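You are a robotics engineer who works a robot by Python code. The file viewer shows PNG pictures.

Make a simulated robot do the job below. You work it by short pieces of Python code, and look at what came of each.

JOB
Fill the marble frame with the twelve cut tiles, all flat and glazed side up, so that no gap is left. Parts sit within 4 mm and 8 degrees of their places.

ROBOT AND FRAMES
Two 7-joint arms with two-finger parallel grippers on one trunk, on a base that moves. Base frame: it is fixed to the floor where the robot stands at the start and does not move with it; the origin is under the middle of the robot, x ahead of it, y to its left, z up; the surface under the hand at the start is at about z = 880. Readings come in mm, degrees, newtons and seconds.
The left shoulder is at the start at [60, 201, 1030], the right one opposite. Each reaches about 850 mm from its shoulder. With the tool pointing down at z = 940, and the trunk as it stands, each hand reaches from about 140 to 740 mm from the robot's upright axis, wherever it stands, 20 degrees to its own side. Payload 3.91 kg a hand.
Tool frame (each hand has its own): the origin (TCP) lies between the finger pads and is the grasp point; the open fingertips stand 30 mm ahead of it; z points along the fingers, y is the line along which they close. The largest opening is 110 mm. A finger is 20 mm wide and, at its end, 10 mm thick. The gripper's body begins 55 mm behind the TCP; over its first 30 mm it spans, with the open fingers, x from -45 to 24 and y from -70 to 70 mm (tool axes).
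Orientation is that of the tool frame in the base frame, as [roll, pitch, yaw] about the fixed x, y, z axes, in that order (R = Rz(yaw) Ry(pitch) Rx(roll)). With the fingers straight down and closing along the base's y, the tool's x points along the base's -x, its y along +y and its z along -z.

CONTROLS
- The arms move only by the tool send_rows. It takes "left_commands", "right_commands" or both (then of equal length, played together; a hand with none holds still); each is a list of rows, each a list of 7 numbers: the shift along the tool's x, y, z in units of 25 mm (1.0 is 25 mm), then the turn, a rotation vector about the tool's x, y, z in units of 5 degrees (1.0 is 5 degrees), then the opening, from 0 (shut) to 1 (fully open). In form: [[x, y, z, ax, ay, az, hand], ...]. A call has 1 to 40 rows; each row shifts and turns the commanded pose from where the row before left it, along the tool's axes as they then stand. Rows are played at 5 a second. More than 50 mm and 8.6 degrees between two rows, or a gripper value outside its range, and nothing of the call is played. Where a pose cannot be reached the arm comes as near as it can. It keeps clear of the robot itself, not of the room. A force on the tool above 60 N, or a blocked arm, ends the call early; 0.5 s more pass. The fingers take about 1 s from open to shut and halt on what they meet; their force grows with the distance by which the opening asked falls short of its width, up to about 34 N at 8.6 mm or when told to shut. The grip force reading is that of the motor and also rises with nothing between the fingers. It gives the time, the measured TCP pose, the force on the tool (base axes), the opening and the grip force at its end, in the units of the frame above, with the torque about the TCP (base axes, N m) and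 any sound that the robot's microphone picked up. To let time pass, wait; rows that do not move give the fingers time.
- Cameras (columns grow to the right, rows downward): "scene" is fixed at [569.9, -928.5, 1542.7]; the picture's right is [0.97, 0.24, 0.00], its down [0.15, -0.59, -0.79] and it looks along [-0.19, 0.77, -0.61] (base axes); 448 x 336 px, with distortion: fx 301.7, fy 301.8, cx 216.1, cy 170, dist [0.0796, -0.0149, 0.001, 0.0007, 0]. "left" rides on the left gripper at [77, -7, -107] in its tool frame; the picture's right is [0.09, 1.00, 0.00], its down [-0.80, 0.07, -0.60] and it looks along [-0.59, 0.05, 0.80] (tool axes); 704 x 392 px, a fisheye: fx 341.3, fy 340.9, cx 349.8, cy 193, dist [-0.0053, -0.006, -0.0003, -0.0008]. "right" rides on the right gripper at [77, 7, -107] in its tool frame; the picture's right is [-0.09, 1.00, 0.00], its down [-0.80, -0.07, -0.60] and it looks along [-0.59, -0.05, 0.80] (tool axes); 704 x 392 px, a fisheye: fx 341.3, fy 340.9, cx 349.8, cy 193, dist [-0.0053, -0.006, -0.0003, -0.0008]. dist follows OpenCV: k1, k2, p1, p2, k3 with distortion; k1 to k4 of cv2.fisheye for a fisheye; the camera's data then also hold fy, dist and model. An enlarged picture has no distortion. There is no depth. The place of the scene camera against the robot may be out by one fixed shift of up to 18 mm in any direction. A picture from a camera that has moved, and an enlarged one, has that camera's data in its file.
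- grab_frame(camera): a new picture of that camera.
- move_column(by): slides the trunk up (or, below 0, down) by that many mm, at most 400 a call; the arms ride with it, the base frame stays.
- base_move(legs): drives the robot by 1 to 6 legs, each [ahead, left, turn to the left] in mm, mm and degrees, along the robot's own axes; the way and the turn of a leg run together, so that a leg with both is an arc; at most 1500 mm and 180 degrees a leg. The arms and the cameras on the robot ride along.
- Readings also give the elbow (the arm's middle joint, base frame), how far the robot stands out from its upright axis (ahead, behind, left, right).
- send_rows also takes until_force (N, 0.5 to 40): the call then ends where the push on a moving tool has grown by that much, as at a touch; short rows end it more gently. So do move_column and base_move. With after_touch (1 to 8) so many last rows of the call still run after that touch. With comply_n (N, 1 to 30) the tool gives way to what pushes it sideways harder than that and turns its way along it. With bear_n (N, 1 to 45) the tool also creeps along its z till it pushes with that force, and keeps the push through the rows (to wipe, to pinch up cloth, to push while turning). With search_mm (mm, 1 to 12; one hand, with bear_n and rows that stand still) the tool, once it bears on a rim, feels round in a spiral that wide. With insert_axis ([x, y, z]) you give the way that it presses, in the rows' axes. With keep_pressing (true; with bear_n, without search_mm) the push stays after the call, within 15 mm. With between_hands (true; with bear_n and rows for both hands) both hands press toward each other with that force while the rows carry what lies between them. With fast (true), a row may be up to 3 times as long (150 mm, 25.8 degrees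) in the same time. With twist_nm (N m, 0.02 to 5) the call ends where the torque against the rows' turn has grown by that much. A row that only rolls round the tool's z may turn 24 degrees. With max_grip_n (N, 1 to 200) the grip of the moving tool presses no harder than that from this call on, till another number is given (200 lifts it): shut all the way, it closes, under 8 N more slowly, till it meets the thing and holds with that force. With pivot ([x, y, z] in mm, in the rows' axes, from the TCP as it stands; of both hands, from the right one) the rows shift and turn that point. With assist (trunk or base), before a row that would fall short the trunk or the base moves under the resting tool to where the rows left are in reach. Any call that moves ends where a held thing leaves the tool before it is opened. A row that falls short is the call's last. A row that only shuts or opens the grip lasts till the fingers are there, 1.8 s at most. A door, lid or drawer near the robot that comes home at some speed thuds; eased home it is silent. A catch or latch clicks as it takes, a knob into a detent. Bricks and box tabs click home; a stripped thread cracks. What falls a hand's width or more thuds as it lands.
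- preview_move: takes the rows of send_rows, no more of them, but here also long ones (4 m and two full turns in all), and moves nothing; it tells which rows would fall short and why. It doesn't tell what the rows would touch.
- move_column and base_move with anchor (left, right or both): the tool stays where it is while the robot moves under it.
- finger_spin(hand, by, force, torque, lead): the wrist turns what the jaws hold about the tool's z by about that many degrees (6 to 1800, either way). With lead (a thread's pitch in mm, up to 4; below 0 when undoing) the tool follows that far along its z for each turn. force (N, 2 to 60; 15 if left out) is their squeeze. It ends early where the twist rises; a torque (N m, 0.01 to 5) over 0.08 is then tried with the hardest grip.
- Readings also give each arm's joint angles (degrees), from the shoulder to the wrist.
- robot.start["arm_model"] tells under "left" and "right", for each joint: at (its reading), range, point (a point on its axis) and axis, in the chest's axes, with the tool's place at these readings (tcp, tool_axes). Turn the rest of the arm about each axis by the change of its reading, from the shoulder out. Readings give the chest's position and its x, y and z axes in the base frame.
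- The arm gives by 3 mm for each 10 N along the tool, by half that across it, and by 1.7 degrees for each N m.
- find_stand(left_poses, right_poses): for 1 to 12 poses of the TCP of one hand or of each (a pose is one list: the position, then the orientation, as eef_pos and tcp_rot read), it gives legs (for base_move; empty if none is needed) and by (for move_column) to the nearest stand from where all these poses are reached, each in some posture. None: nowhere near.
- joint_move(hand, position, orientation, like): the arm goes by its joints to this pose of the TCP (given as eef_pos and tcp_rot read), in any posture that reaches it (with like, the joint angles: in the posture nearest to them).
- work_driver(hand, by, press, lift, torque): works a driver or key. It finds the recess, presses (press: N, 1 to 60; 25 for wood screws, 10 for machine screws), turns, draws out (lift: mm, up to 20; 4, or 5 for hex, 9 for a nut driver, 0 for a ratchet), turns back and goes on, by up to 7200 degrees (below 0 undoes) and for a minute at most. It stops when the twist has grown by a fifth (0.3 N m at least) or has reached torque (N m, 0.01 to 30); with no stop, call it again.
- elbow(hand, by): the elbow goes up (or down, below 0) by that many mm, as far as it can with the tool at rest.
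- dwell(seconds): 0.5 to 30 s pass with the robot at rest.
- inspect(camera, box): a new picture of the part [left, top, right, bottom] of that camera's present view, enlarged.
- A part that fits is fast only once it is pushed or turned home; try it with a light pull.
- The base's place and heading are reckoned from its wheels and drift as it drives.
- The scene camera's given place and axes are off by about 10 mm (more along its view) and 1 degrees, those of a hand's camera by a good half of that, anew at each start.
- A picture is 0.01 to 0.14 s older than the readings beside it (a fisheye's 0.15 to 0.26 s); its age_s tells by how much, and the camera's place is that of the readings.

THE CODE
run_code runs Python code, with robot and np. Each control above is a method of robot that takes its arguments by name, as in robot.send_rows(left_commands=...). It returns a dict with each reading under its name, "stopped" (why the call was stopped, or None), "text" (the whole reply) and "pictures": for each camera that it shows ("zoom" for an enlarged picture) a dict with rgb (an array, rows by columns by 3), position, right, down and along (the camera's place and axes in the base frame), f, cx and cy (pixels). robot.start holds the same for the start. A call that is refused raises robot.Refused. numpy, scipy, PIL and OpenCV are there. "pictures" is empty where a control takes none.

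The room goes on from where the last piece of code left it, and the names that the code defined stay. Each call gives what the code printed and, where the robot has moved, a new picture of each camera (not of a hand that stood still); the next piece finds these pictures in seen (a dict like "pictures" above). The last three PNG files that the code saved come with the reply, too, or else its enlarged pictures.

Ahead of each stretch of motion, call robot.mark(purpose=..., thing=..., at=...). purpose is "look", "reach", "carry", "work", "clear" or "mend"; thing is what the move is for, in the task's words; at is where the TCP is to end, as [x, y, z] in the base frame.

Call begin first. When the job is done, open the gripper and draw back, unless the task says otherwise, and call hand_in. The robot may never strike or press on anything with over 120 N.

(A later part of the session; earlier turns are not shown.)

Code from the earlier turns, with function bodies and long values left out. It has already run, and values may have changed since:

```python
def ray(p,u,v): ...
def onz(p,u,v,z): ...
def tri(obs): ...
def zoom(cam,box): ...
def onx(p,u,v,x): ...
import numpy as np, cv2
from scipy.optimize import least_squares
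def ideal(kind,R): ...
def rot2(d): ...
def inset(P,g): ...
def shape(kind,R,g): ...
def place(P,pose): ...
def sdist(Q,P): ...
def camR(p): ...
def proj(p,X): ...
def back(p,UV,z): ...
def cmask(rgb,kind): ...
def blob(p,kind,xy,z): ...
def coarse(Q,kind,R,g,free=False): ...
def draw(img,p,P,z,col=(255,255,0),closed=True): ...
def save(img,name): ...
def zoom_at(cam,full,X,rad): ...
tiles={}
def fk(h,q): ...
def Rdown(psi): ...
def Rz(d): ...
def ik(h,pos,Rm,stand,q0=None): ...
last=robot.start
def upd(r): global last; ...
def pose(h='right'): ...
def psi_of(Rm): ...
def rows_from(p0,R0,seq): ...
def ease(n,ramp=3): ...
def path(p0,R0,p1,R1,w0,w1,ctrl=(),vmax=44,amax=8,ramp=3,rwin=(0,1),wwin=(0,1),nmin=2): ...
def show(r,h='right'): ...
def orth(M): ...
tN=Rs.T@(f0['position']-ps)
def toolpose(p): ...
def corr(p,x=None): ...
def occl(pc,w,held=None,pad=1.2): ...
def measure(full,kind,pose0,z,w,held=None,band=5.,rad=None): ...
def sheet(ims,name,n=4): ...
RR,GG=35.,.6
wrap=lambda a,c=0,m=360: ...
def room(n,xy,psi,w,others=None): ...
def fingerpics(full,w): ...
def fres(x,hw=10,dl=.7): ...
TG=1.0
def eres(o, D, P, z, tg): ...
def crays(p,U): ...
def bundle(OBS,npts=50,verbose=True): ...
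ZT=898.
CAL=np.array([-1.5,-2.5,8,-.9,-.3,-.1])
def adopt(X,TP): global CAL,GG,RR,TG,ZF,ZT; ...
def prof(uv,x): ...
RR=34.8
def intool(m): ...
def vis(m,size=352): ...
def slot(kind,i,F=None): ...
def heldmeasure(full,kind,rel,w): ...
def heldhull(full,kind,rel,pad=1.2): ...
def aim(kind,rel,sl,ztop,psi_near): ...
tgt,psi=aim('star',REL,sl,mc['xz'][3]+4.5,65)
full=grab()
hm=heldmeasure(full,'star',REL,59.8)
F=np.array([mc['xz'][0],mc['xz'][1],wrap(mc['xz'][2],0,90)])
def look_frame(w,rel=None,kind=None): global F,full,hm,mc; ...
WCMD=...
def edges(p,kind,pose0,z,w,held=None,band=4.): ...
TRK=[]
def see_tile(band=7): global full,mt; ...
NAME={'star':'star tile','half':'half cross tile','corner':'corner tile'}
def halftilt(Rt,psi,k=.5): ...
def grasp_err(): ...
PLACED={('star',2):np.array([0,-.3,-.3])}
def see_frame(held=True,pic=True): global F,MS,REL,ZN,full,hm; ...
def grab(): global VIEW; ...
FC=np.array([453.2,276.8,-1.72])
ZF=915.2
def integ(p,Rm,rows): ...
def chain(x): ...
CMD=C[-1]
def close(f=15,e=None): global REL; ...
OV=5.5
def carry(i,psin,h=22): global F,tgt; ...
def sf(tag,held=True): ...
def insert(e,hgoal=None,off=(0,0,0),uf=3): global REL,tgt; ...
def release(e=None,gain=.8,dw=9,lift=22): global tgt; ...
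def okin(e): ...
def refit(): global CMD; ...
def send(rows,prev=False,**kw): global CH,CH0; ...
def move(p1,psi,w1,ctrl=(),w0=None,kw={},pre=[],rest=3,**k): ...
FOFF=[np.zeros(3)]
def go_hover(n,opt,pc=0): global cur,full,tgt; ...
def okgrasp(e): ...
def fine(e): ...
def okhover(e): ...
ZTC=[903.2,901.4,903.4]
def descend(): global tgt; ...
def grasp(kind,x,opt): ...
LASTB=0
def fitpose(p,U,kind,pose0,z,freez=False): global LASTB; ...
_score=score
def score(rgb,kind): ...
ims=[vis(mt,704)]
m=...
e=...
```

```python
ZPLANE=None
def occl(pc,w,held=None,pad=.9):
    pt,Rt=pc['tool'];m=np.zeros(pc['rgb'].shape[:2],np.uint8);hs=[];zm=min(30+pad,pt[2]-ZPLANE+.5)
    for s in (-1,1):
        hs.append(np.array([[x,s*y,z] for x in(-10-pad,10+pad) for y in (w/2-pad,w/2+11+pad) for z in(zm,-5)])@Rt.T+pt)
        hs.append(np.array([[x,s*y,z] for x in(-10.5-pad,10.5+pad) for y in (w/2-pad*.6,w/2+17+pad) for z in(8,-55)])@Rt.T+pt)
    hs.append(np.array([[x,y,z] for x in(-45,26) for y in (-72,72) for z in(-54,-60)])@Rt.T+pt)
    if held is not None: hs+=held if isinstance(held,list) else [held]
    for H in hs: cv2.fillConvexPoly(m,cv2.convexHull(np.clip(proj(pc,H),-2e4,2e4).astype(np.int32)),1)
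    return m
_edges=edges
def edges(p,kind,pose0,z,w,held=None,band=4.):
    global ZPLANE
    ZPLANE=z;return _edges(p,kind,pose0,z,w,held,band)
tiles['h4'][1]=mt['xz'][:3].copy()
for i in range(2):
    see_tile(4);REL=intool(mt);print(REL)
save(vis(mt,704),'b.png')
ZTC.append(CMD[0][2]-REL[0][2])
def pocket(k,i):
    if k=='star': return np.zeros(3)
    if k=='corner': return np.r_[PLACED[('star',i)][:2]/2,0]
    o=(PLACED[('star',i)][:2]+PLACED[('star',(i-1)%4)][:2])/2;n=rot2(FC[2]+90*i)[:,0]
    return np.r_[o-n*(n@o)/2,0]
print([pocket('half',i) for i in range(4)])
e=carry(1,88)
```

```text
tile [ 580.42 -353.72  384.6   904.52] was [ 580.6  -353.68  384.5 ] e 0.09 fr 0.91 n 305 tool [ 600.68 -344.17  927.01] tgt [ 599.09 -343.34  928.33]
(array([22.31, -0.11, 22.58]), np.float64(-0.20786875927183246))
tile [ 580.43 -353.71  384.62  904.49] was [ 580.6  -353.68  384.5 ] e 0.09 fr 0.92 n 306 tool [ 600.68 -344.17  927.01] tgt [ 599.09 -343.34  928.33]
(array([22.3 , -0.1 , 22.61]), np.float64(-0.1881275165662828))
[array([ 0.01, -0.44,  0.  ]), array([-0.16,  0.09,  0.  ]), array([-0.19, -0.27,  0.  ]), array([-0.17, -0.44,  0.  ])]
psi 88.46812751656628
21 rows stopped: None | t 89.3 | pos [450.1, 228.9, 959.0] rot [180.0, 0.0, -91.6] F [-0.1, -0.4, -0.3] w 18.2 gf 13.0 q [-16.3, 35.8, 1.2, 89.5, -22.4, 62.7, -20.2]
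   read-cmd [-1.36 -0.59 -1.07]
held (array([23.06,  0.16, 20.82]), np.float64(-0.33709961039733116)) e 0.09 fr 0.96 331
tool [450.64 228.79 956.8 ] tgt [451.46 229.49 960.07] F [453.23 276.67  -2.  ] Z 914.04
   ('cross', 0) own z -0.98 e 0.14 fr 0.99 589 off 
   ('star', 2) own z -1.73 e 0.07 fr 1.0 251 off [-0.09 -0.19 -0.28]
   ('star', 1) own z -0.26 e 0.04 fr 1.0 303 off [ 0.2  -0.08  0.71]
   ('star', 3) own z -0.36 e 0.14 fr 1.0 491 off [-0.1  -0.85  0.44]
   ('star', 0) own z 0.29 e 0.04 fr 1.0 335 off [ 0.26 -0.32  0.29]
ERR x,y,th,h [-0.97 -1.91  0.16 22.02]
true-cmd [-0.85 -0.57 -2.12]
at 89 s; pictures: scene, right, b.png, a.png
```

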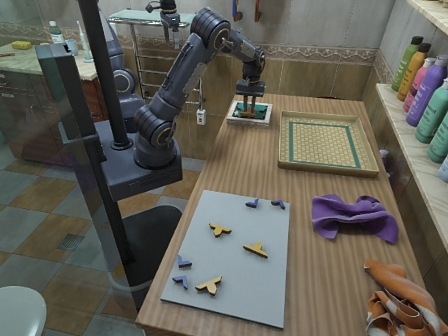

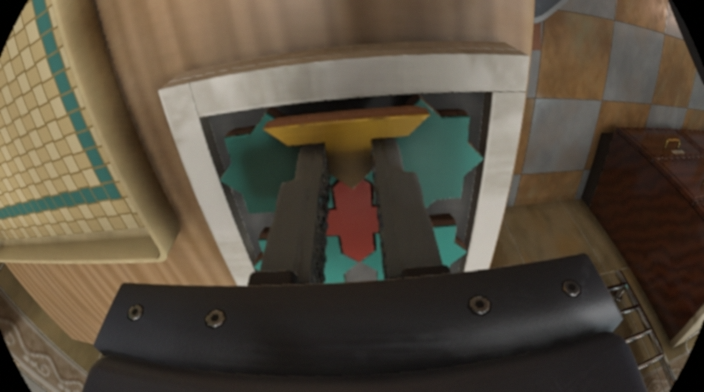

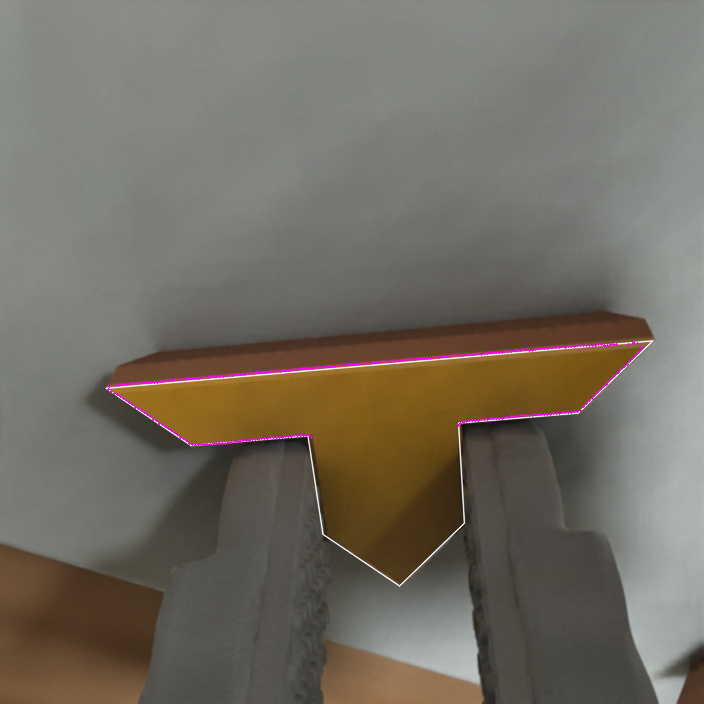

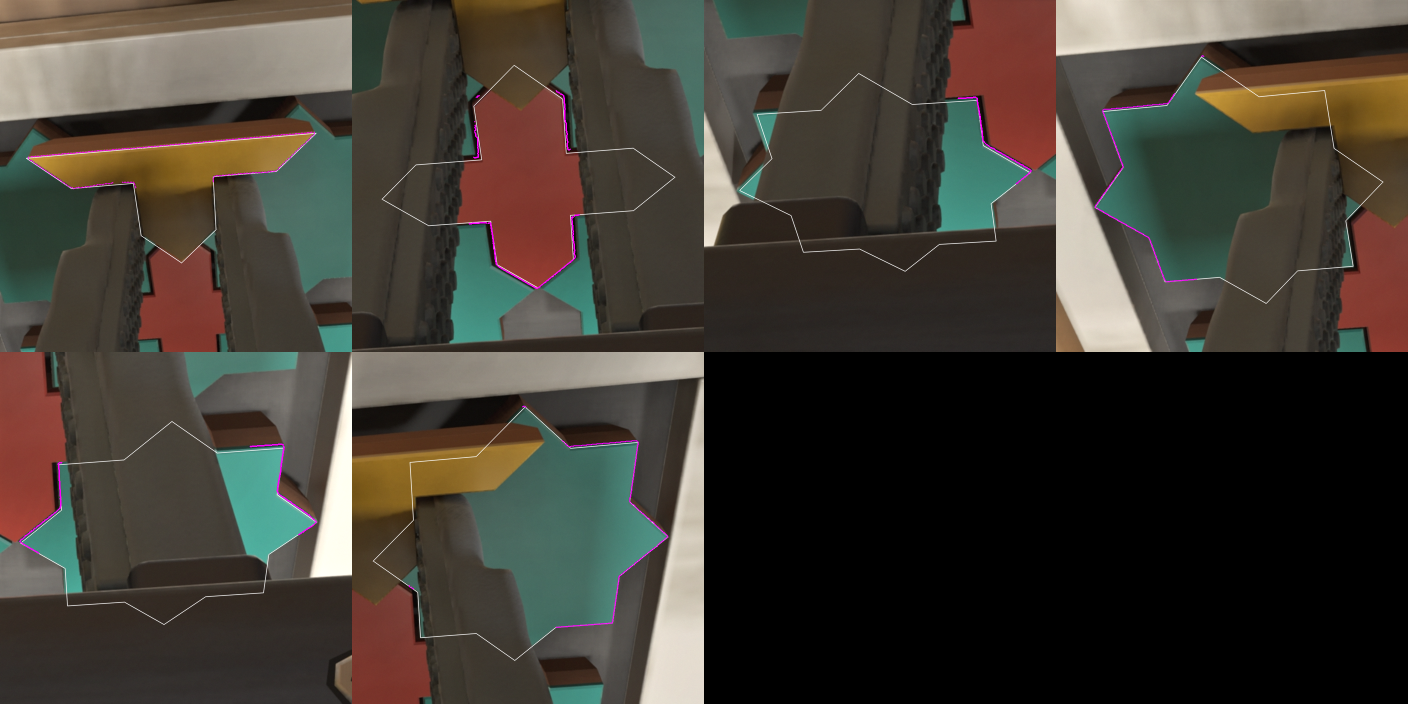

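```python
def toolview(p,z,half=45,n=704,cx=10,gain=1.5):
    pc=corr(p);pt,Rt=pc['tool'];g=np.linspace(-half,half,n)
    Y,Xx=np.meshgrid(g,cx-g);P=np.c_[Xx.ravel(),Y.ravel(),np.full(n*n,z)]@Rt.T+pt
    uv=proj(pc,P).astype(np.float32).reshape(n,n,2)
    return np.clip(cv2.remap(p['rgb'],uv[...,0],uv[...,1],cv2.INTER_CUBIC)*gain,0,255).astype(np.uint8)
A=toolview(mt['p'],23,38);B=toolview(hm['p'],23,38)
for im in (A,B):
    P=shape('half',RR,GG);P=np.c_[22.15-P[:,0],P[:,1]]
    uv=np.c_[(P[:,1]+38)/76*703,(10-P[:,0]+38)/76*703]
    for u in uv: cv2.drawMarker(im,(int(round(u[0])),int(round(u[1]))),(255,0,255),cv2.MARKER_CROSS,9,1)
save(np.vstack([A[120:600],B[120:600]]),'a.png')
```

```text
at 89 s; pictures: a.png
```

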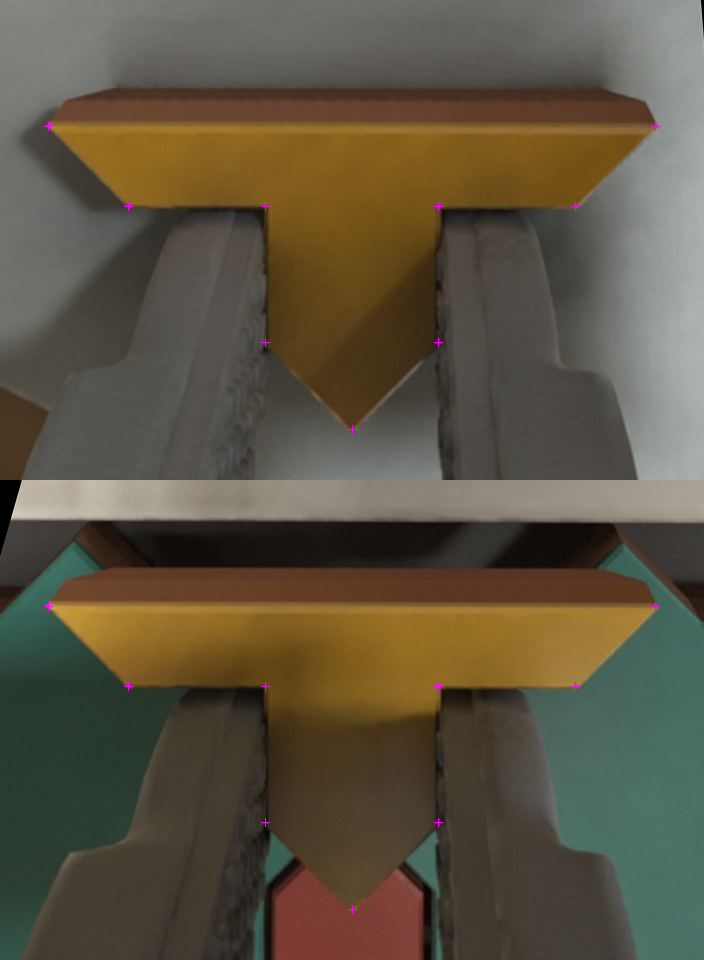

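```python
def heldmeasure(full,kind,rel,w):
    pt,Rt=toolpose(full);c=pt+Rt@rel[0]
    m=measure(full,kind,[c[0],c[1],rel[1]+psi_of(Rt)],c[2],w,band=4);m['dzfree']=m['xz'][3]-c[2];m['xz']=np.r_[m['x'],c[2]];return m
def heldhull(full,kind,rel,pad=1.):
    pt,Rt=toolpose(full);c=pt+Rt@rel[0];P=place(shape(kind,RR,GG-pad),[c[0],c[1],rel[1]+psi_of(Rt)])
    parts={'star':[list(range(16))],'half':[[0,1,7,8],[2,3,4,5,6]],'corner':[[0,1,2,3],[0,3,4,5]]}[kind]
    return [np.vstack([np.c_[P[ix],np.full(len(ix),c[2]+dz)] for dz in(1,-12.5)]) for ix in parts]
def see_frame(held=True,pic=True):
    global full,F,ZN,hm,REL,MS
    full=grab();w=last['right_width'];k=cur['k'];ims=[];HH=None
    if held:
        hm=heldmeasure(full,k,REL,w);print('held',intool(hm),'dzfree',round(hm['dzfree'],2),'e',round(hm['e'],2),'fr',round(hm['fr'],2),len(hm['U']));ims.append(vis(hm))
        HH=heldhull(full,k,intool(hm))
    MS={}
    for key in [('cross',0)]+[('star',i) for i in range(4)]:
        try: m=measure(full,key[0],FC if key[0]=='cross' else slot(*key,FC)+PLACED[key],ZF,w,HH,band=5)
        except Exception as ex: print(key,repr(ex)[:80]);m=None
        if m and len(m['U'])>60:
            Q=back(corr(m['p']),m['U'],ZF)[:,:2];m['len']=len({tuple(q) for q in np.round(Q/2).astype(int)})*1.7
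            if m['len']>35 and m['fr']>.7: MS[key]=m
    keys=list(MS);D=[]
    for q in keys:
        m=MS[q];pc=corr(m['p']);U=m['U'][np.linspace(0,len(m['U'])-1,int(m['len'])).astype(int)];D.append((pc['position'],crays(m['p'],U)@camR(pc).T))
    pos=lambda q,x: x[:3] if q[0]=='cross' else slot(*q,x[:3])+PLACED[q]
    f=lambda x:np.concatenate([eres(o,d,place(shape(q[0],RR,GG),pos(q,x)),x[3],TG) for q,(o,d) in zip(keys,D)])
    q0=max(keys,key=lambda q:MS[q]['len']);x0=np.r_[FC,ZF];x0[:2]+=(MS[q0]['x']-pos(q0,x0))[:2]
    s=least_squares(f,x0,loss='soft_l1',f_scale=1);s=least_squares(f,s.x,loss='soft_l1',f_scale=.2);F=s.x[:3];ZN=s.x[3];cur['frms']=np.sqrt(np.mean(s.fun**2))
    print('tool',toolpose(full)[0],'tgt',tgt,'F',F,'Z',round(ZN,2),'rms',round(cur['frms'],2))
    for q in keys:
        m=MS[q];m['xj']=fitpose(m['p'],m['U'],q[0],pos(q,s.x),ZN)[0];m['xz']=np.r_[m['xj'],ZN];ims.append(vis(m))
        print('  ',q,'len',round(m['len']),'e',round(m['e'],2),'moved',m['xj']-pos(q,s.x))
    if pic: sheet(ims,'a.png',3)
    TRK.append(('F',np.array(tgt),toolpose(full)[0],np.array(last['right_eef_pos']),toolpose(full)[0]-np.r_[F[:2],ZN]))
    if held:
        sl=slot(k,cur['i'],F)+pocket(k,cur['i']);cen=shape(k,RR,GG).mean(0)[None]
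        e=np.r_[(place(cen,hm['xz'])-place(cen,sl))[0],wrap(hm['xz'][2]-sl[2],0,360),hm['xz'][3]-ZN];print('ERR x,y,th,h',e);return e
PLACED[('star',2)]=np.array([-.25,-.55,-.27]);PLACED[('star',1)]=np.array([-.25,.15,.3]);PLACED[('star',3)]=np.array([0,-.95,0])
REL=(np.array([22.05,0,23.2]),-.25);ZTC[-1]-=.6
e=sf('hover')
def okhover(e): return cur['frms']<.35 and hm['fr']>.7 and np.hypot(e[0],e[1])<6 and abs(e[2])<3 and e[3]>17 and np.abs(intool(hm)[0]-REL[0]).max()<.8
if okhover(e): e=insert(e)
```

```text
held (array([21.86,  0.25, 23.2 ]), np.float64(-0.3127366092393231)) dzfree 2.12 e 0.1 fr 0.99 336
tool [450.64 228.79 956.8 ] tgt [451.46 229.49 960.07] F [453.36 276.16  -1.74] Z 914.5 rms 0.2
   ('cross', 0) len 105 e 0.14 moved [-0.17  0.04  0.14]
   ('star', 0) len 97 e 0.04 moved [ 0.08 -0.11 -0.02]
   ('star', 1) len 99 e 0.06 moved [ 0.07 -0.19  0.21]
   ('star', 2) len 36 e 0.07 moved [-0.26 -0.02 -0.35]
   ('star', 3) len 80 e 0.14 moved [0.03 0.24 0.1 ]
ERR x,y,th,h [-1.35 -0.27 -0.07 19.17]
true-cmd [-0.98 -0.05 -2.58]
8 rows stopped: None | t 91.0 | pos [452.0, 228.9, 946.7] rot [180.0, 0.0, -91.6] F [0.2, 0.6, -0.5] w 18.2 gf 13.0 q [-16.0, 36.7, 1.0, 90.1, -22.7, 61.1, -20.0]
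   read-cmd [-0.21 -0.58 -1.2 ]
held (array([21.85,  0.23, 23.2 ]), np.float64(-0.27980052694164215)) dzfree 2.09 e 0.09 fr 0.99 339
tool [451.49 228.61 946.98] tgt [452.21 229.48 947.9 ] F [453.33 276.25  -1.61] Z 915.24 rms 0.16
   ('cross', 0) len 78 e 0.12 moved [-0.13  0.15  0.39]
   ('star', 0) len 107 e 0.06 moved [ 0.02 -0.05 -0.08]
   ('star', 1) len 97 e 0.07 moved [-0.01 -0.04  0.02]
   ('star', 3) len 36 e 0.09 moved [-0.05  0.32  0.4 ]
ERR x,y,th,h [-0.55 -0.51 -0.12  8.59]
true-cmd [-0.85 -0.32 -0.97]
at 91 s; pictures: scene, right, a.png
```

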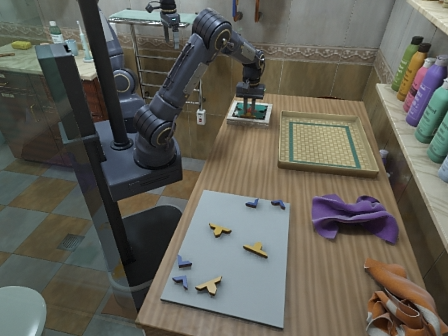

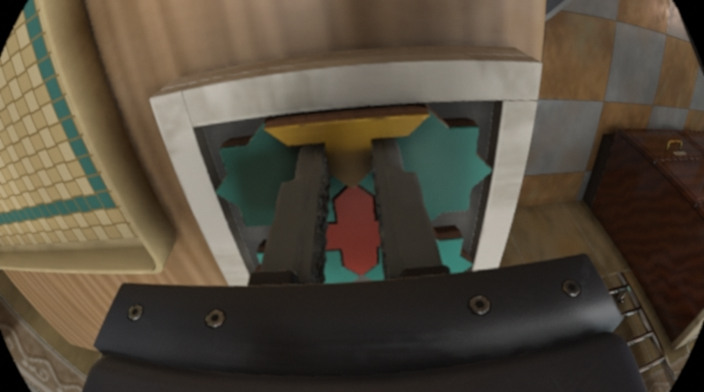

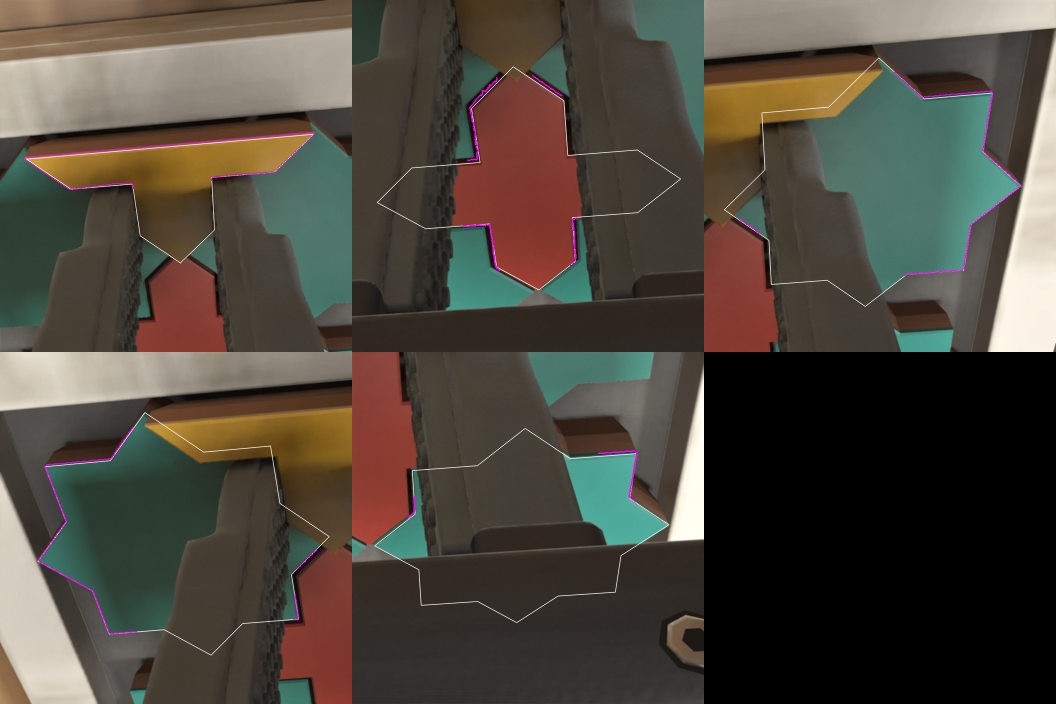

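```python
def release(e=None,gain=.8,dw=9,lift=22):
    global tgt
    w=max(last['right_width']+dw,17);pre=[]
    if e is not None:
        dz=np.clip(e[3]-(30-REL[0][2]+1.2),0,3)
        if np.hypot(e[0],e[1])>.9 or dz>1:
            d=CMD[1].T@np.array([-e[0]*gain,-e[1]*gain,-dz])/25;pre=[[*map(float,d),0,0,0,0],[0]*7]
    pre.append([0,0,0,0,0,0,w/110]);p0,R0=integ(*CMD,pre);tgt=p0+[0,0,lift]
    robot.mark(purpose='clear',thing=NAME[cur['k']],at=tgt)
    move(tgt,R0,w,w0=w,vmax=12,ramp=1.5,pre=pre)
    PLACED[(cur['k'],cur['i'])]=np.zeros(3)
    sf('lift',False);return check()
def check():
    k,i=cur['k'],cur['i'];sl=slot(k,i,F);m=measure(full,k,sl,ZN,last['right_width'],band=5)
    d=m['x']-sl;print('SEATED? off',d,'own z',round(m['xz'][3]-ZN,2),'e',round(m['e'],2),'fr',round(m['fr'],2))
    p=zoom_at('right',corr(full),[*place(shape(k,RR,GG),sl).mean(0),ZN],48 if k=='half' else 36);save(np.clip(p['rgb']*1.4,0,255).astype(np.uint8),'b.png');return d
release(e)
```

```text
6 rows stopped: None | t 92.8 | pos [450.4, 228.7, 968.9] rot [180.0, 0.0, -91.6] F [-0.3, -0.1, -0.1] w 27.2 gf 0.1 q [-16.6, 35.2, 1.4, 88.5, -22.2, 64.4, -20.4]
   read-cmd [-1.81 -0.78 -1.  ]
tool [451.66 228.82 967.9 ] tgt [452.21 229.48 969.9 ] F [453.39 275.9   -1.66] Z 915.46 rms 0.19
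   ('cross', 0) len 146 e 0.12 moved [-0.12 -0.05  0.19]
   ('star', 0) len 175 e 0.07 moved [-0.02 -0.07 -0.01]
   ('star', 1) len 158 e 0.16 moved [ 0.08 -0.08 -0.17]
   ('star', 2) len 61 e 0.08 moved [-0.25 -0.1  -0.15]
   ('star', 3) len 60 e 0.07 moved [ 0.63  0.23 -0.42]
true-cmd [-0.74  0.24 -2.26]
SEATED? off [-0.35  0.34  0.02] own z 0.14 e 0.07 fr 0.96
at 93 s; pictures: scene, right, a.png, b.png
```

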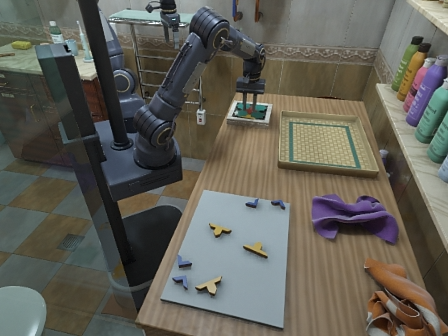

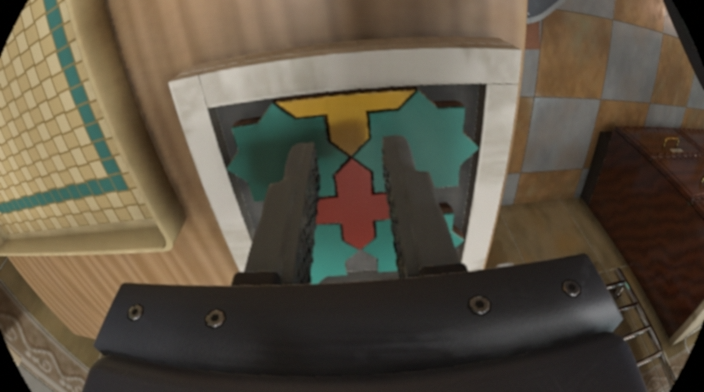

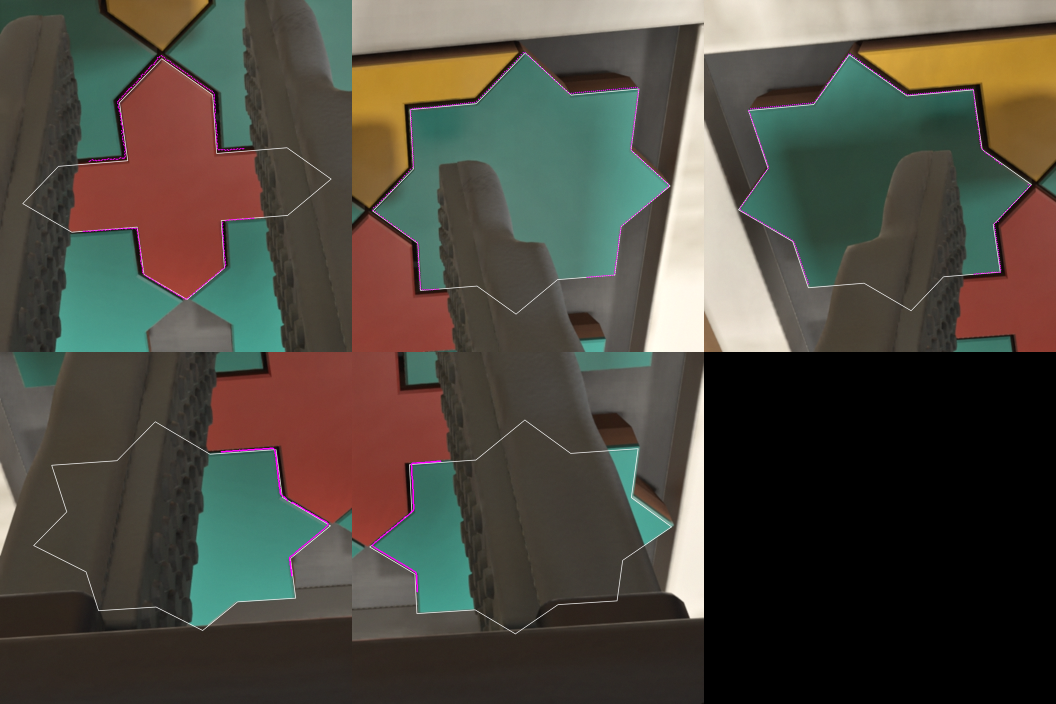

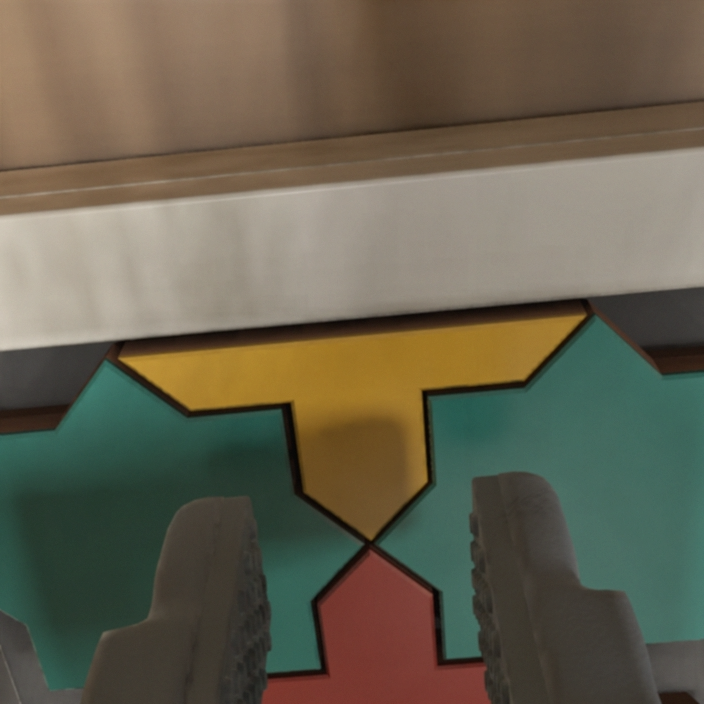

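```python
def psi_of(Rm): return wrap(np.degrees(np.arctan2(-Rm[1,0],-Rm[0,0])),45)
def insert(e,hgoal=None,off=(0,0,0),uf=3):
    global tgt,REL
    REL=intool(hm);hgoal=30-REL[0][2]+1.2 if hgoal is None else hgoal
    dth=off[2]-e[2];psi=psi_of(CMD[1])+dth;dz=e[3]-hgoal
    c=rot2(REL[1])@shape(cur['k'],RR,GG).mean(0);c=REL[0]+[-c[0],c[1],0]
    tgt=CMD[0]+CMD[1]@c+[off[0]-e[0],off[1]-e[1],-dz]-Rdown(psi)@c
    if dz>10: tgt=tgt+np.clip(.5*(cur['off']-np.mean(FOFF[-4:],0)),-1,1)
    robot.mark(purpose='carry',thing=NAME[cur['k']],at=tgt)
    if dz>10: r=move(tgt,psi,0,ctrl=[tgt+[0,0,dz-2.5],tgt+[0,0,dz-5],tgt+[0,0,dz-8]],vmax=4,ramp=2,rwin=(0,.45),kw=dict(until_force=uf))
    else: r=move(tgt,psi,0,ctrl=[tgt+[0,0,dz*.7]],vmax=2,ramp=1,kw=dict(until_force=uf))
    e=sf('in')
    if r['stopped'] is None and dz>10: FOFF.append(cur['off'])
    return e
def close(f=15,e=None):
    global REL
    z0=intool(mt)[0][2];rows=[[0,0,0,0,0,0,0]];tiles[cur['n']][1]=mt['xz'][:3].copy()
    if e is not None: rows=[[e[0]/25,e[1]/25,(OV-e[2])/25,0,0,-e[3]/5,WCMD/110]]+rows;z0-=OV-e[2]
    send([[float(x) for x in r_] for r_ in rows],max_grip_n=f)
    see_tile(4);z1=intool(mt)[0][2];z2=CMD[0][2]-np.mean(ZTC);z=.38*z0+.38*z1+.24*z2;print('depth estimates',z0,z1,z2,'->',z)
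    zw=toolpose(full)[0][2]-z;mt['xz']=np.r_[fitpose(mt['p'],mt['U'],cur['k'],mt['xz'][:3],zw)[0],zw]
    REL=intool(mt);ZTC.append(CMD[0][2]-(z0+z1)/2);print('REL',REL);save(vis(mt,500),'a.png');return grasp_err()
def fetch(n,opt,pc=0):
    go_hover(n,opt,pc)
    assert mt['fr']>.7 and mt['e']<.18 and abs(mt['xz'][3]-ZT)<4.5
    e=descend()
    if okgrasp(e): return close(15,None if fine(e) else e)
OV=5.2
e=fetch('h3',0)
```

```text
room (np.float64(54.5), 'h2') psi 72.8362871374749
22 rows stopped: None | t 98.0 | pos [554.8, -434.9, 948.8] rot [-179.8, -0.2, -107.0] F [-0.4, -0.6, -0.9] w 32.2 gf 0.0 q [51.6, 22.9, -36.9, 76.8, 12.5, 64.4, -121.0]
   read-cmd [-1.46 -0.62  0.43]
tile [ 551.11 -456.94   72.89  905.69] was [ 549.71 -455.49   72.84] e 0.13 fr 0.98 n 297 tool [ 555.58 -435.21  947.12] tgt [ 556.26 -434.28  948.37]
true-cmd [-2.08  0.51 -4.57]
dx,dy,overlap,dpsi [ -0.37  -2.06 -11.43  -0.19]
z rel, abs 931.7377944855875 928.0808949148427
7 rows stopped: None | t 99.5 | pos [558.6, -435.1, 929.1] rot [-179.9, -0.2, -107.0] F [-0.2, 0.1, -0.3] w 32.2 gf 0.1 q [52.5, 24.9, -36.1, 77.3, 13.6, 62.2, -121.5]
   read-cmd [ 0.27 -0.57 -0.44]
tile [ 551.34 -457.76   72.99  902.74] was [ 551.11 -456.94   72.89] e 0.13 fr 0.9 n 331 tool [ 558.4  -436.33  927.13] tgt [ 558.33 -434.53  929.54]
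dx,dy,overlap,dpsi [ 0.18  0.5   5.61 -0.24]
1 rows stopped: None | t 101.3 | pos [558.9, -435.2, 930.1] rot [180.0, -0.2, -107.5] F [-0.5, 0.2, 3.0] w 18.5 gf 13.0 q [52.6, 25.1, -36.2, 76.9, 13.6, 62.6, -121.1]
   read-cmd [ 0.57 -0.67  0.56]
tile [ 550.06 -455.89   72.02  902.59] was [ 551.34 -457.76   72.99] e 0.11 fr 0.88 n 311 tool [ 557.09 -435.2   927.76] tgt [ 558.33 -434.53  929.54]
depth estimates 24.551188792285014 25.31833640865538 26.26275982829793 -> 25.253481935148855
REL (array([21.64,  0.4 , 25.39]), np.float64(-0.5444262581095529))
dx,dy,overlap,dpsi [-0.56  0.19  4.75 -0.54]
at 101 s; pictures: scene, right, a.png
```

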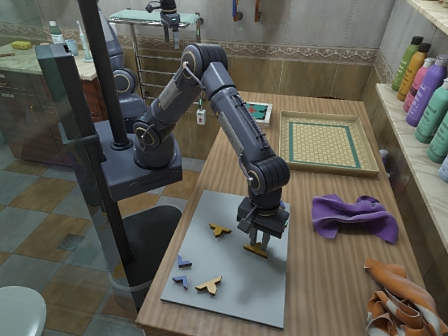

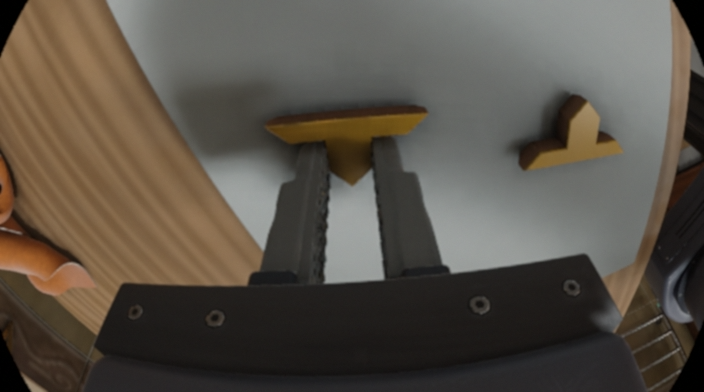

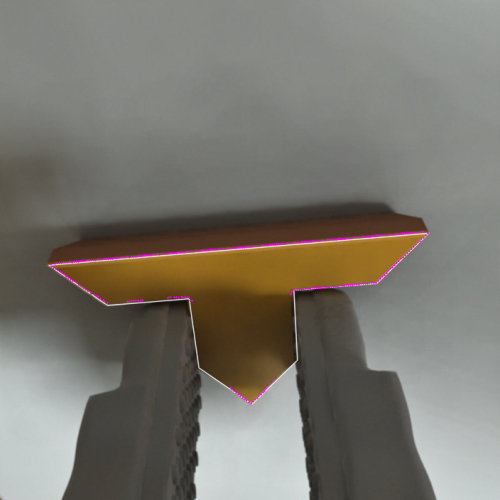

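```python
def okin(e): return last['stopped'] is None and np.hypot(e[0],e[1])<2.3 and e[3]<30-REL[0][2]+4.5 and np.abs(intool(hm)[0]-REL[0]).max()<.8 and hm['fr']>.7 and cur['frms']<.35
def put(i,psin):
    global e
    e=carry(i,psin,23)
    if okhover(e):
        e=insert(e)
        if okin(e): return release(e)
    print('HALTED')
put(2,178)
```

```text
psi 178.82442625810955
24 rows stopped: None | t 106.8 | pos [500.3, 274.5, 962.7] rot [179.9, 0.2, -1.1] F [0.1, -1.0, -0.4] w 18.5 gf 13.2 q [-12.5, 45.5, 5.3, 71.4, -24.2, 71.0, -113.8]
   read-cmd [-0.56 -0.84 -1.39]
held (array([22.16, -1.91, 25.39]), np.float64(-0.8214009003175136)) dzfree 122.79 e 0.0 fr 1.0 420
tool [502.22 274.64 961.77] tgt [500.86 275.34 964.09] F [456.18 276.53  -1.77] Z 914.36 rms 0.19
   ('cross', 0) len 63 e 0.13 moved [0.13 0.13 0.85]
   ('star', 0) len 95 e 0.14 moved [-0.16  0.01 -0.16]
   ('star', 1) len 105 e 0.07 moved [0.1  0.11 0.15]
   ('star', 2) len 90 e 0.06 moved [ 0.23 -0.07  0.27]
   ('star', 3) len 48 e 0.06 moved [ 0.18  0.12 -0.78]
ERR x,y,th,h [-0.78  1.89 -0.14 21.98]
true-cmd [-1.62 -0.44 -1.49]
HALTED
at 107 s; pictures: scene, right, a.png
```

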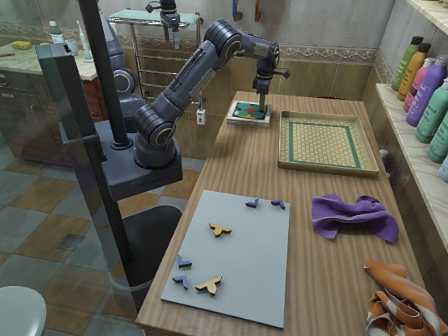

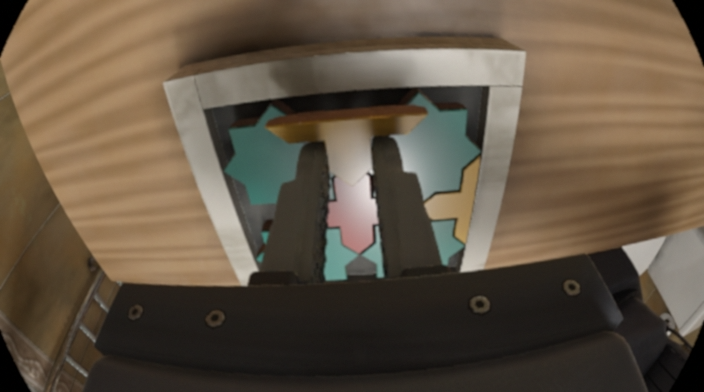

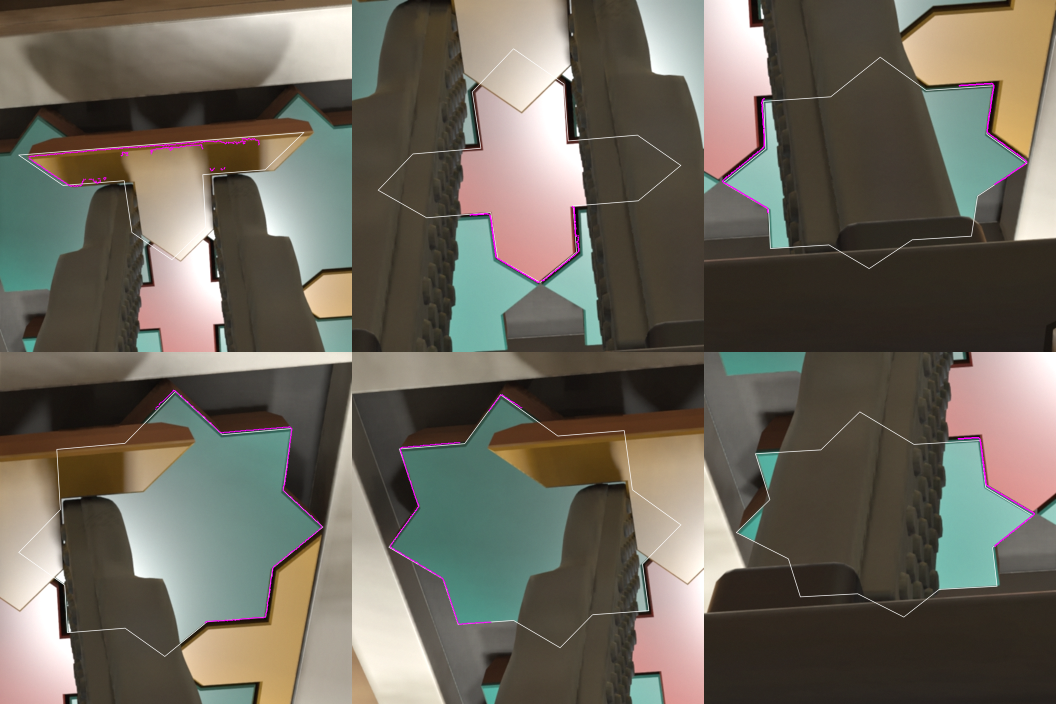

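```python
def edgeshift(p,kind,rel,w):
    global ZPLANE
    pc=corr(p);pt,Rt=pc['tool'];P=shape(kind,RR,GG)@rot2(rel[1]).T;P=np.c_[rel[0][0]-P[:,0],rel[0][1]+P[:,1]]
    ZPLANE=pt[2]-rel[0][2];oc=occl(pc,w,pad=.3);S=[];N=[];cam=tN+CAL[:3]
    for A,B in zip(P,np.roll(P,-1,0)):
        L=np.linalg.norm(B-A);n=np.array([-(B-A)[1],(B-A)[0]])/L
        for t in np.arange(1,L-.9,1.): 
            q=A+(B-A)*t/L;S.append([*q,rel[0][2]+(TG if n@(cam[:2]-q)>0 else 0)]);N.append([*n,0])
    S=np.array(S);N=np.array(N);uv=proj(pc,S@Rt.T+pt).astype(int);ok=oc[np.clip(uv[:,1],0,703),np.clip(uv[:,0],0,703)]==0;S=S[ok];N=N[ok]
    im=np.log(cv2.GaussianBlur(p['rgb'].astype(np.float32),(0,0),1.2)+12)
    def smp(Q):
        u=proj(pc,Q@Rt.T+pt).astype(np.float32);return cv2.remap(im,u[None,:,0],u[None,:,1],cv2.INTER_LINEAR)[0]
    g=np.arange(-3,3.01,.15);sc=np.array([[np.tanh(np.linalg.norm(smp(S+[a_,b_,0]+.3*N)-smp(S+[a_,b_,0]-.3*N),axis=1)/.6).mean() for b_ in g] for a_ in g])
    i,j=np.unravel_index(sc.argmax(),sc.shape);return np.array([g[i],g[j]]),sc.max(),np.median(sc)
def heldmeasure(full,kind,rel,w):
    pt,Rt=toolpose(full);c=pt+Rt@rel[0];x=np.array([c[0],c[1],rel[1]+psi_of(Rt)])
    P=place(shape(kind,RR,GG),x);cc=(P.max(0)+P.min(0))/2
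    p=zoom_at('right',corr(full),[*cc,c[2]],np.linalg.norm(P-cc,axis=1).max()+4)
    s0=edgeshift(mt['p'],kind,rel,w);s1=edgeshift(p,kind,rel,w);d=s1[0]-s0[0];print('edge shift at grasp',s0,'now',s1)
    return dict(p=p,kind=kind,x=x,xz=np.r_[x,c[2]],U=np.zeros((0,2)),e=np.abs(d).max(),fr=float(np.abs(d).max()<.7 and s1[1]>1.5*s1[2]),dzfree=0,z=c[2],w=w)
e=sf('hover')
save(np.vstack([toolview(mt['p'],25,38)[120:600],toolview(hm['p'],25,38,gain=1.2)[120:600]]),'b.png')
```

```text
edge shift at grasp (array([-0.  , -0.15]), np.float32(0.7848434), np.float32(0.17959517)) now (array([ 0.15, -0.3 ]), np.float32(0.6094942), np.float32(0.14858025))
held (array([21.64,  0.4 , 25.39]), np.float64(-0.5444262581095529)) dzfree 0 e 0.15 fr 1.0 0
tool [502.22 274.64 961.77] tgt [500.86 275.34 964.09] F [456.2  276.54  -1.77] Z 914.39 rms 0.2
   ('cross', 0) len 65 e 0.13 moved [0.15 0.09 0.8 ]
   ('star', 0) len 94 e 0.14 moved [-0.15  0.02 -0.16]
   ('star', 1) len 104 e 0.07 moved [0.09 0.12 0.15]
   ('star', 2) len 99 e 0.06 moved [ 0.22 -0.08  0.26]
   ('star', 3) len 48 e 0.06 moved [ 0.19  0.11 -0.78]
ERR x,y,th,h [-1.38 -0.48  0.14 21.95]
true-cmd [-1.65 -0.44 -1.52]
at 107 s; pictures: a.png, b.png
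```

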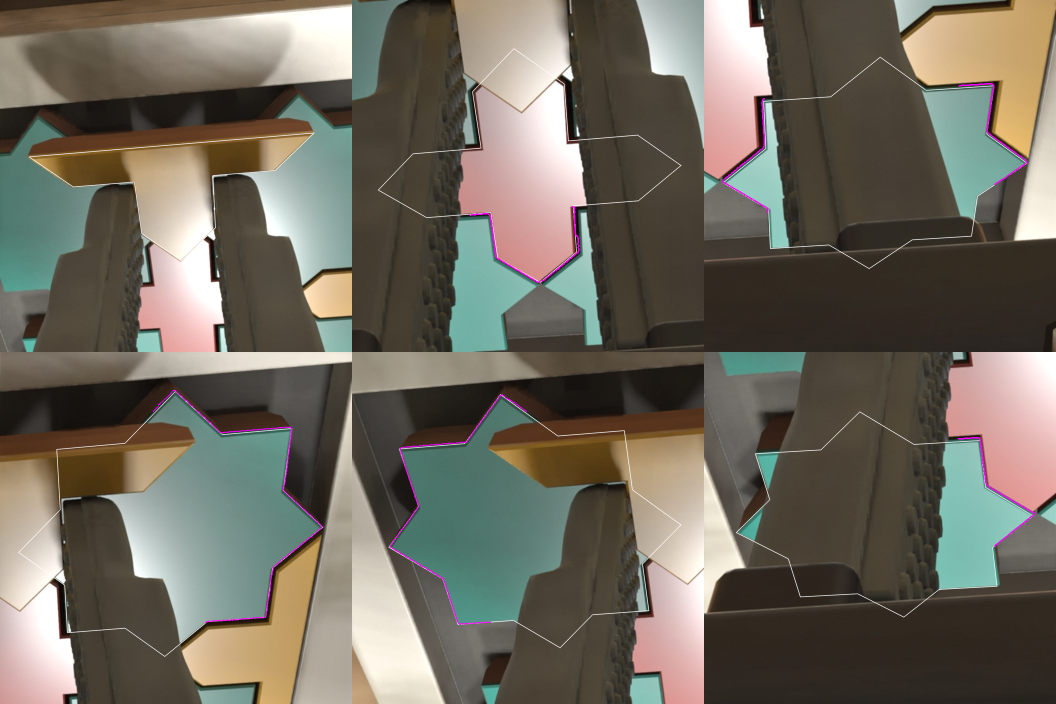

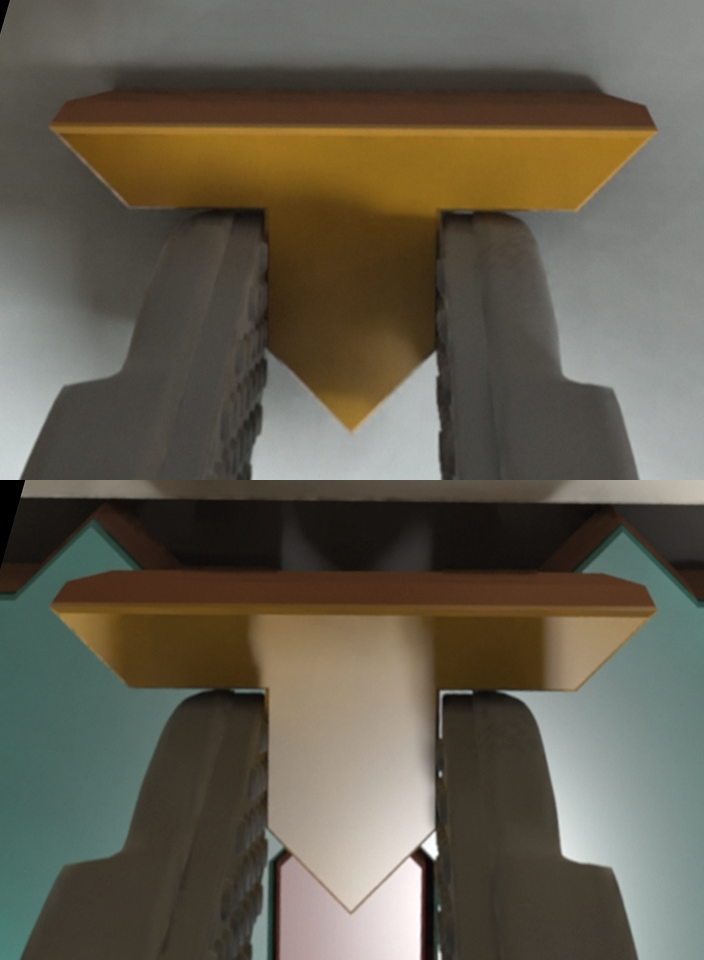

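```python
REL=(REL[0]+[0,-.2,0],REL[1])
if okhover(e):
    e=insert(e)
    if okin(e): release(e)
```

```text
9 rows stopped: None | t 108.8 | pos [500.6, 275.8, 946.5] rot [179.9, 0.2, -1.1] F [0.4, 1.2, -0.6] w 18.5 gf 12.7 q [-12.0, 46.7, 5.1, 72.3, -24.6, 68.8, -113.4]
   read-cmd [-0.9   0.29 -0.94]
edge shift at grasp (array([-0.  , -0.15]), np.float32(0.7848434), np.float32(0.17959517)) now (array([-0.15, -0.  ]), np.float32(0.6487697), np.float32(0.22349729))
held (array([21.64,  0.4 , 25.39]), np.float64(-0.5444262581095529)) dzfree 0 e 0.15 fr 1.0 0
tool [502.37 275.2  946.11] tgt [501.5  275.51 947.44] F [456.27 277.25  -1.8 ] Z 915.54 rms 0.22
   ('cross', 0) len 68 e 0.21 moved [-0.23 -0.2  -0.24]
   ('star', 0) len 39 e 0.07 moved [-0.62  0.06  0.  ]
   ('star', 1) len 95 e 0.07 moved [ 0.06  0.15 -0.05]
   ('star', 2) len 104 e 0.1 moved [ 0.16 -0.02  0.33]
ERR x,y,th,h [-1.27 -0.59  0.25  5.16]
true-cmd [-2.19 -0.75 -1.67]
8 rows stopped: None | t 111.1 | pos [500.5, 275.7, 968.1] rot [179.8, -0.1, -1.0] F [0.7, 0.5, -0.5] w 26.1 gf 0.1 q [-12.9, 45.2, 5.4, 70.9, -24.5, 71.7, -113.5]
   read-cmd [-2.01 -0.27 -1.34]
tool [502.94 276.89 967.38] tgt [502.51 275.97 969.44] F [457.12 278.83  -1.68] Z 915.03 rms 0.14
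   ('star', 0) len 54 e 0.1 moved [0.09 0.27 0.34]
   ('star', 1) len 150 e 0.1 moved [0.02 0.02 0.09]
   ('star', 2) len 173 e 0.15 moved [ 0.05 -0.06 -0.02]
   ('star', 3) len 63 e 0.13 moved [ 0.16  0.08 -0.56]
true-cmd [-3.5  -1.12 -1.89]
SEATED? off [-0.07  0.52  0.03] own z 2.05 e 0.18 fr 0.84
at 111 s; pictures: scene, right, a.png, b.png
```

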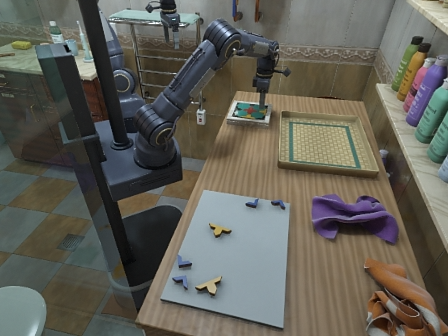

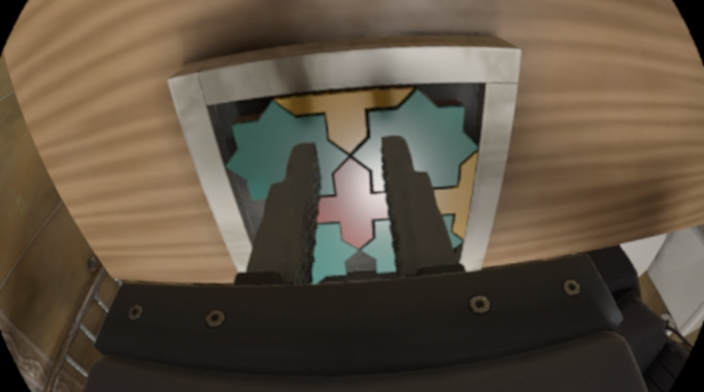

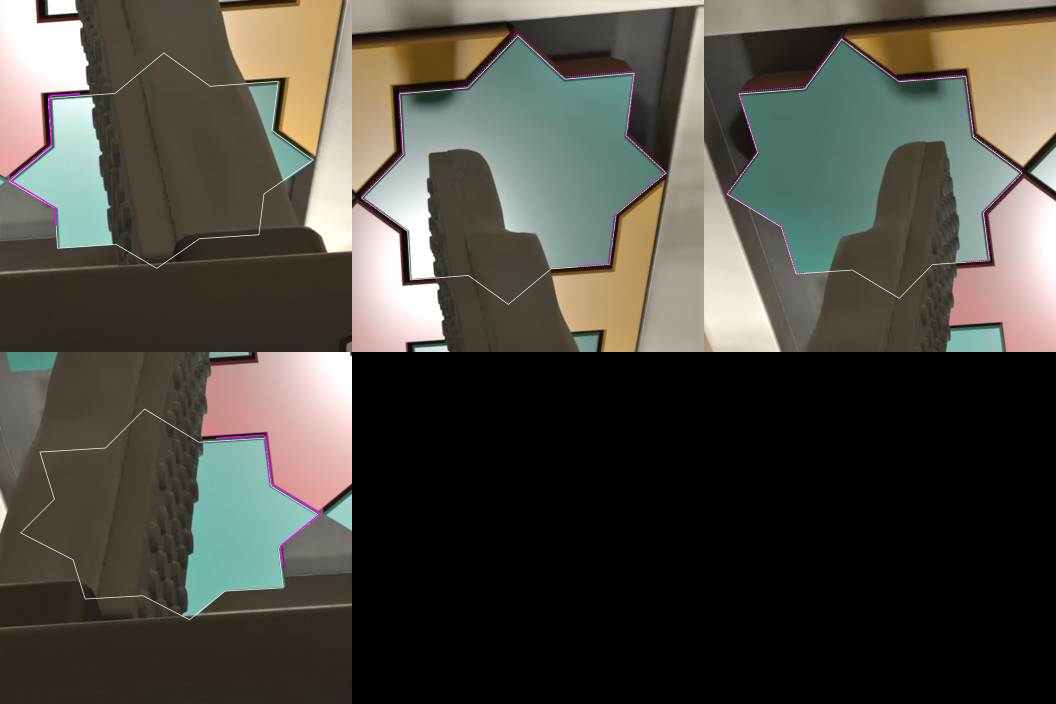

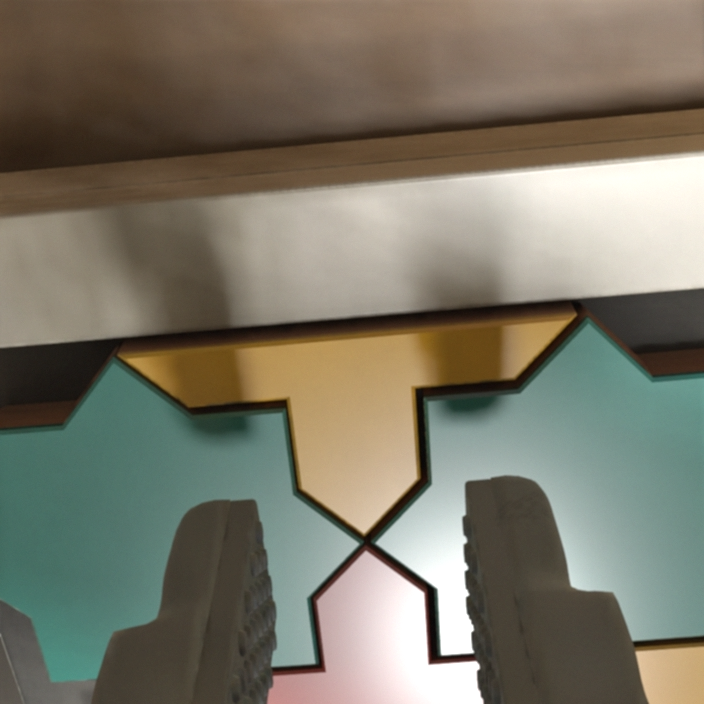

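```python
refit()
xy,psi=grasp('half',tiles['h2'][1],0);psi=wrap(psi);g2,_=grasp('half',slot('half',3),0)
seq=[(np.array([480,-50,1000.]),Rdown(40),33),(np.r_[xy,928],Rdown(psi),33),(np.r_[xy,1000],Rdown(psi),0),(np.r_[g2,1000],Rdown(-92),0),(np.r_[g2,946],Rdown(-92),0)]
t=robot.preview_move(right_commands=rows_from(*CMD,seq))['text'];print(t)
if 'every row is in reach' in t: e=fetch('h2',0)
```

```text
cmd refit by [-0.43 -0.03 -0.52]
every row is in reach
room (np.float64(96.7), 'c2') psi -100.94433442052258
Traceback (most recent call last):
  File "code45", line 34, in go_hover
    r=move(tgt,psi,w,ctrl=[np.r_[pt[:2],max(pt[2]+15,985)],np.r_[pt[:2]*.97+xy*.03,1010],np.r_[xy*.96+pt[:2]*.04,1005],tgt+[0,0,25]],rwin=(.03,.97),wwin=(.1,.5))
  File "code45", line 26, in move
    return send(pre+rows+[[0,0,0,0,0,0,rows[-1][6]]]*rest,prev=True,**kw)
  File "code45", line 19, in send
    r=_send(rows,prev,**kw)
  File "code41", line 6, in send
    t=robot.preview_move(right_commands=rows)['text']
      ~~~~~~~~~~~~~~~~~~^^^^^^^^^^^^^^^^^^^^^
Refused: the rows must be a list of 1 to 40 entries
at 111 s; pictures: scene
```

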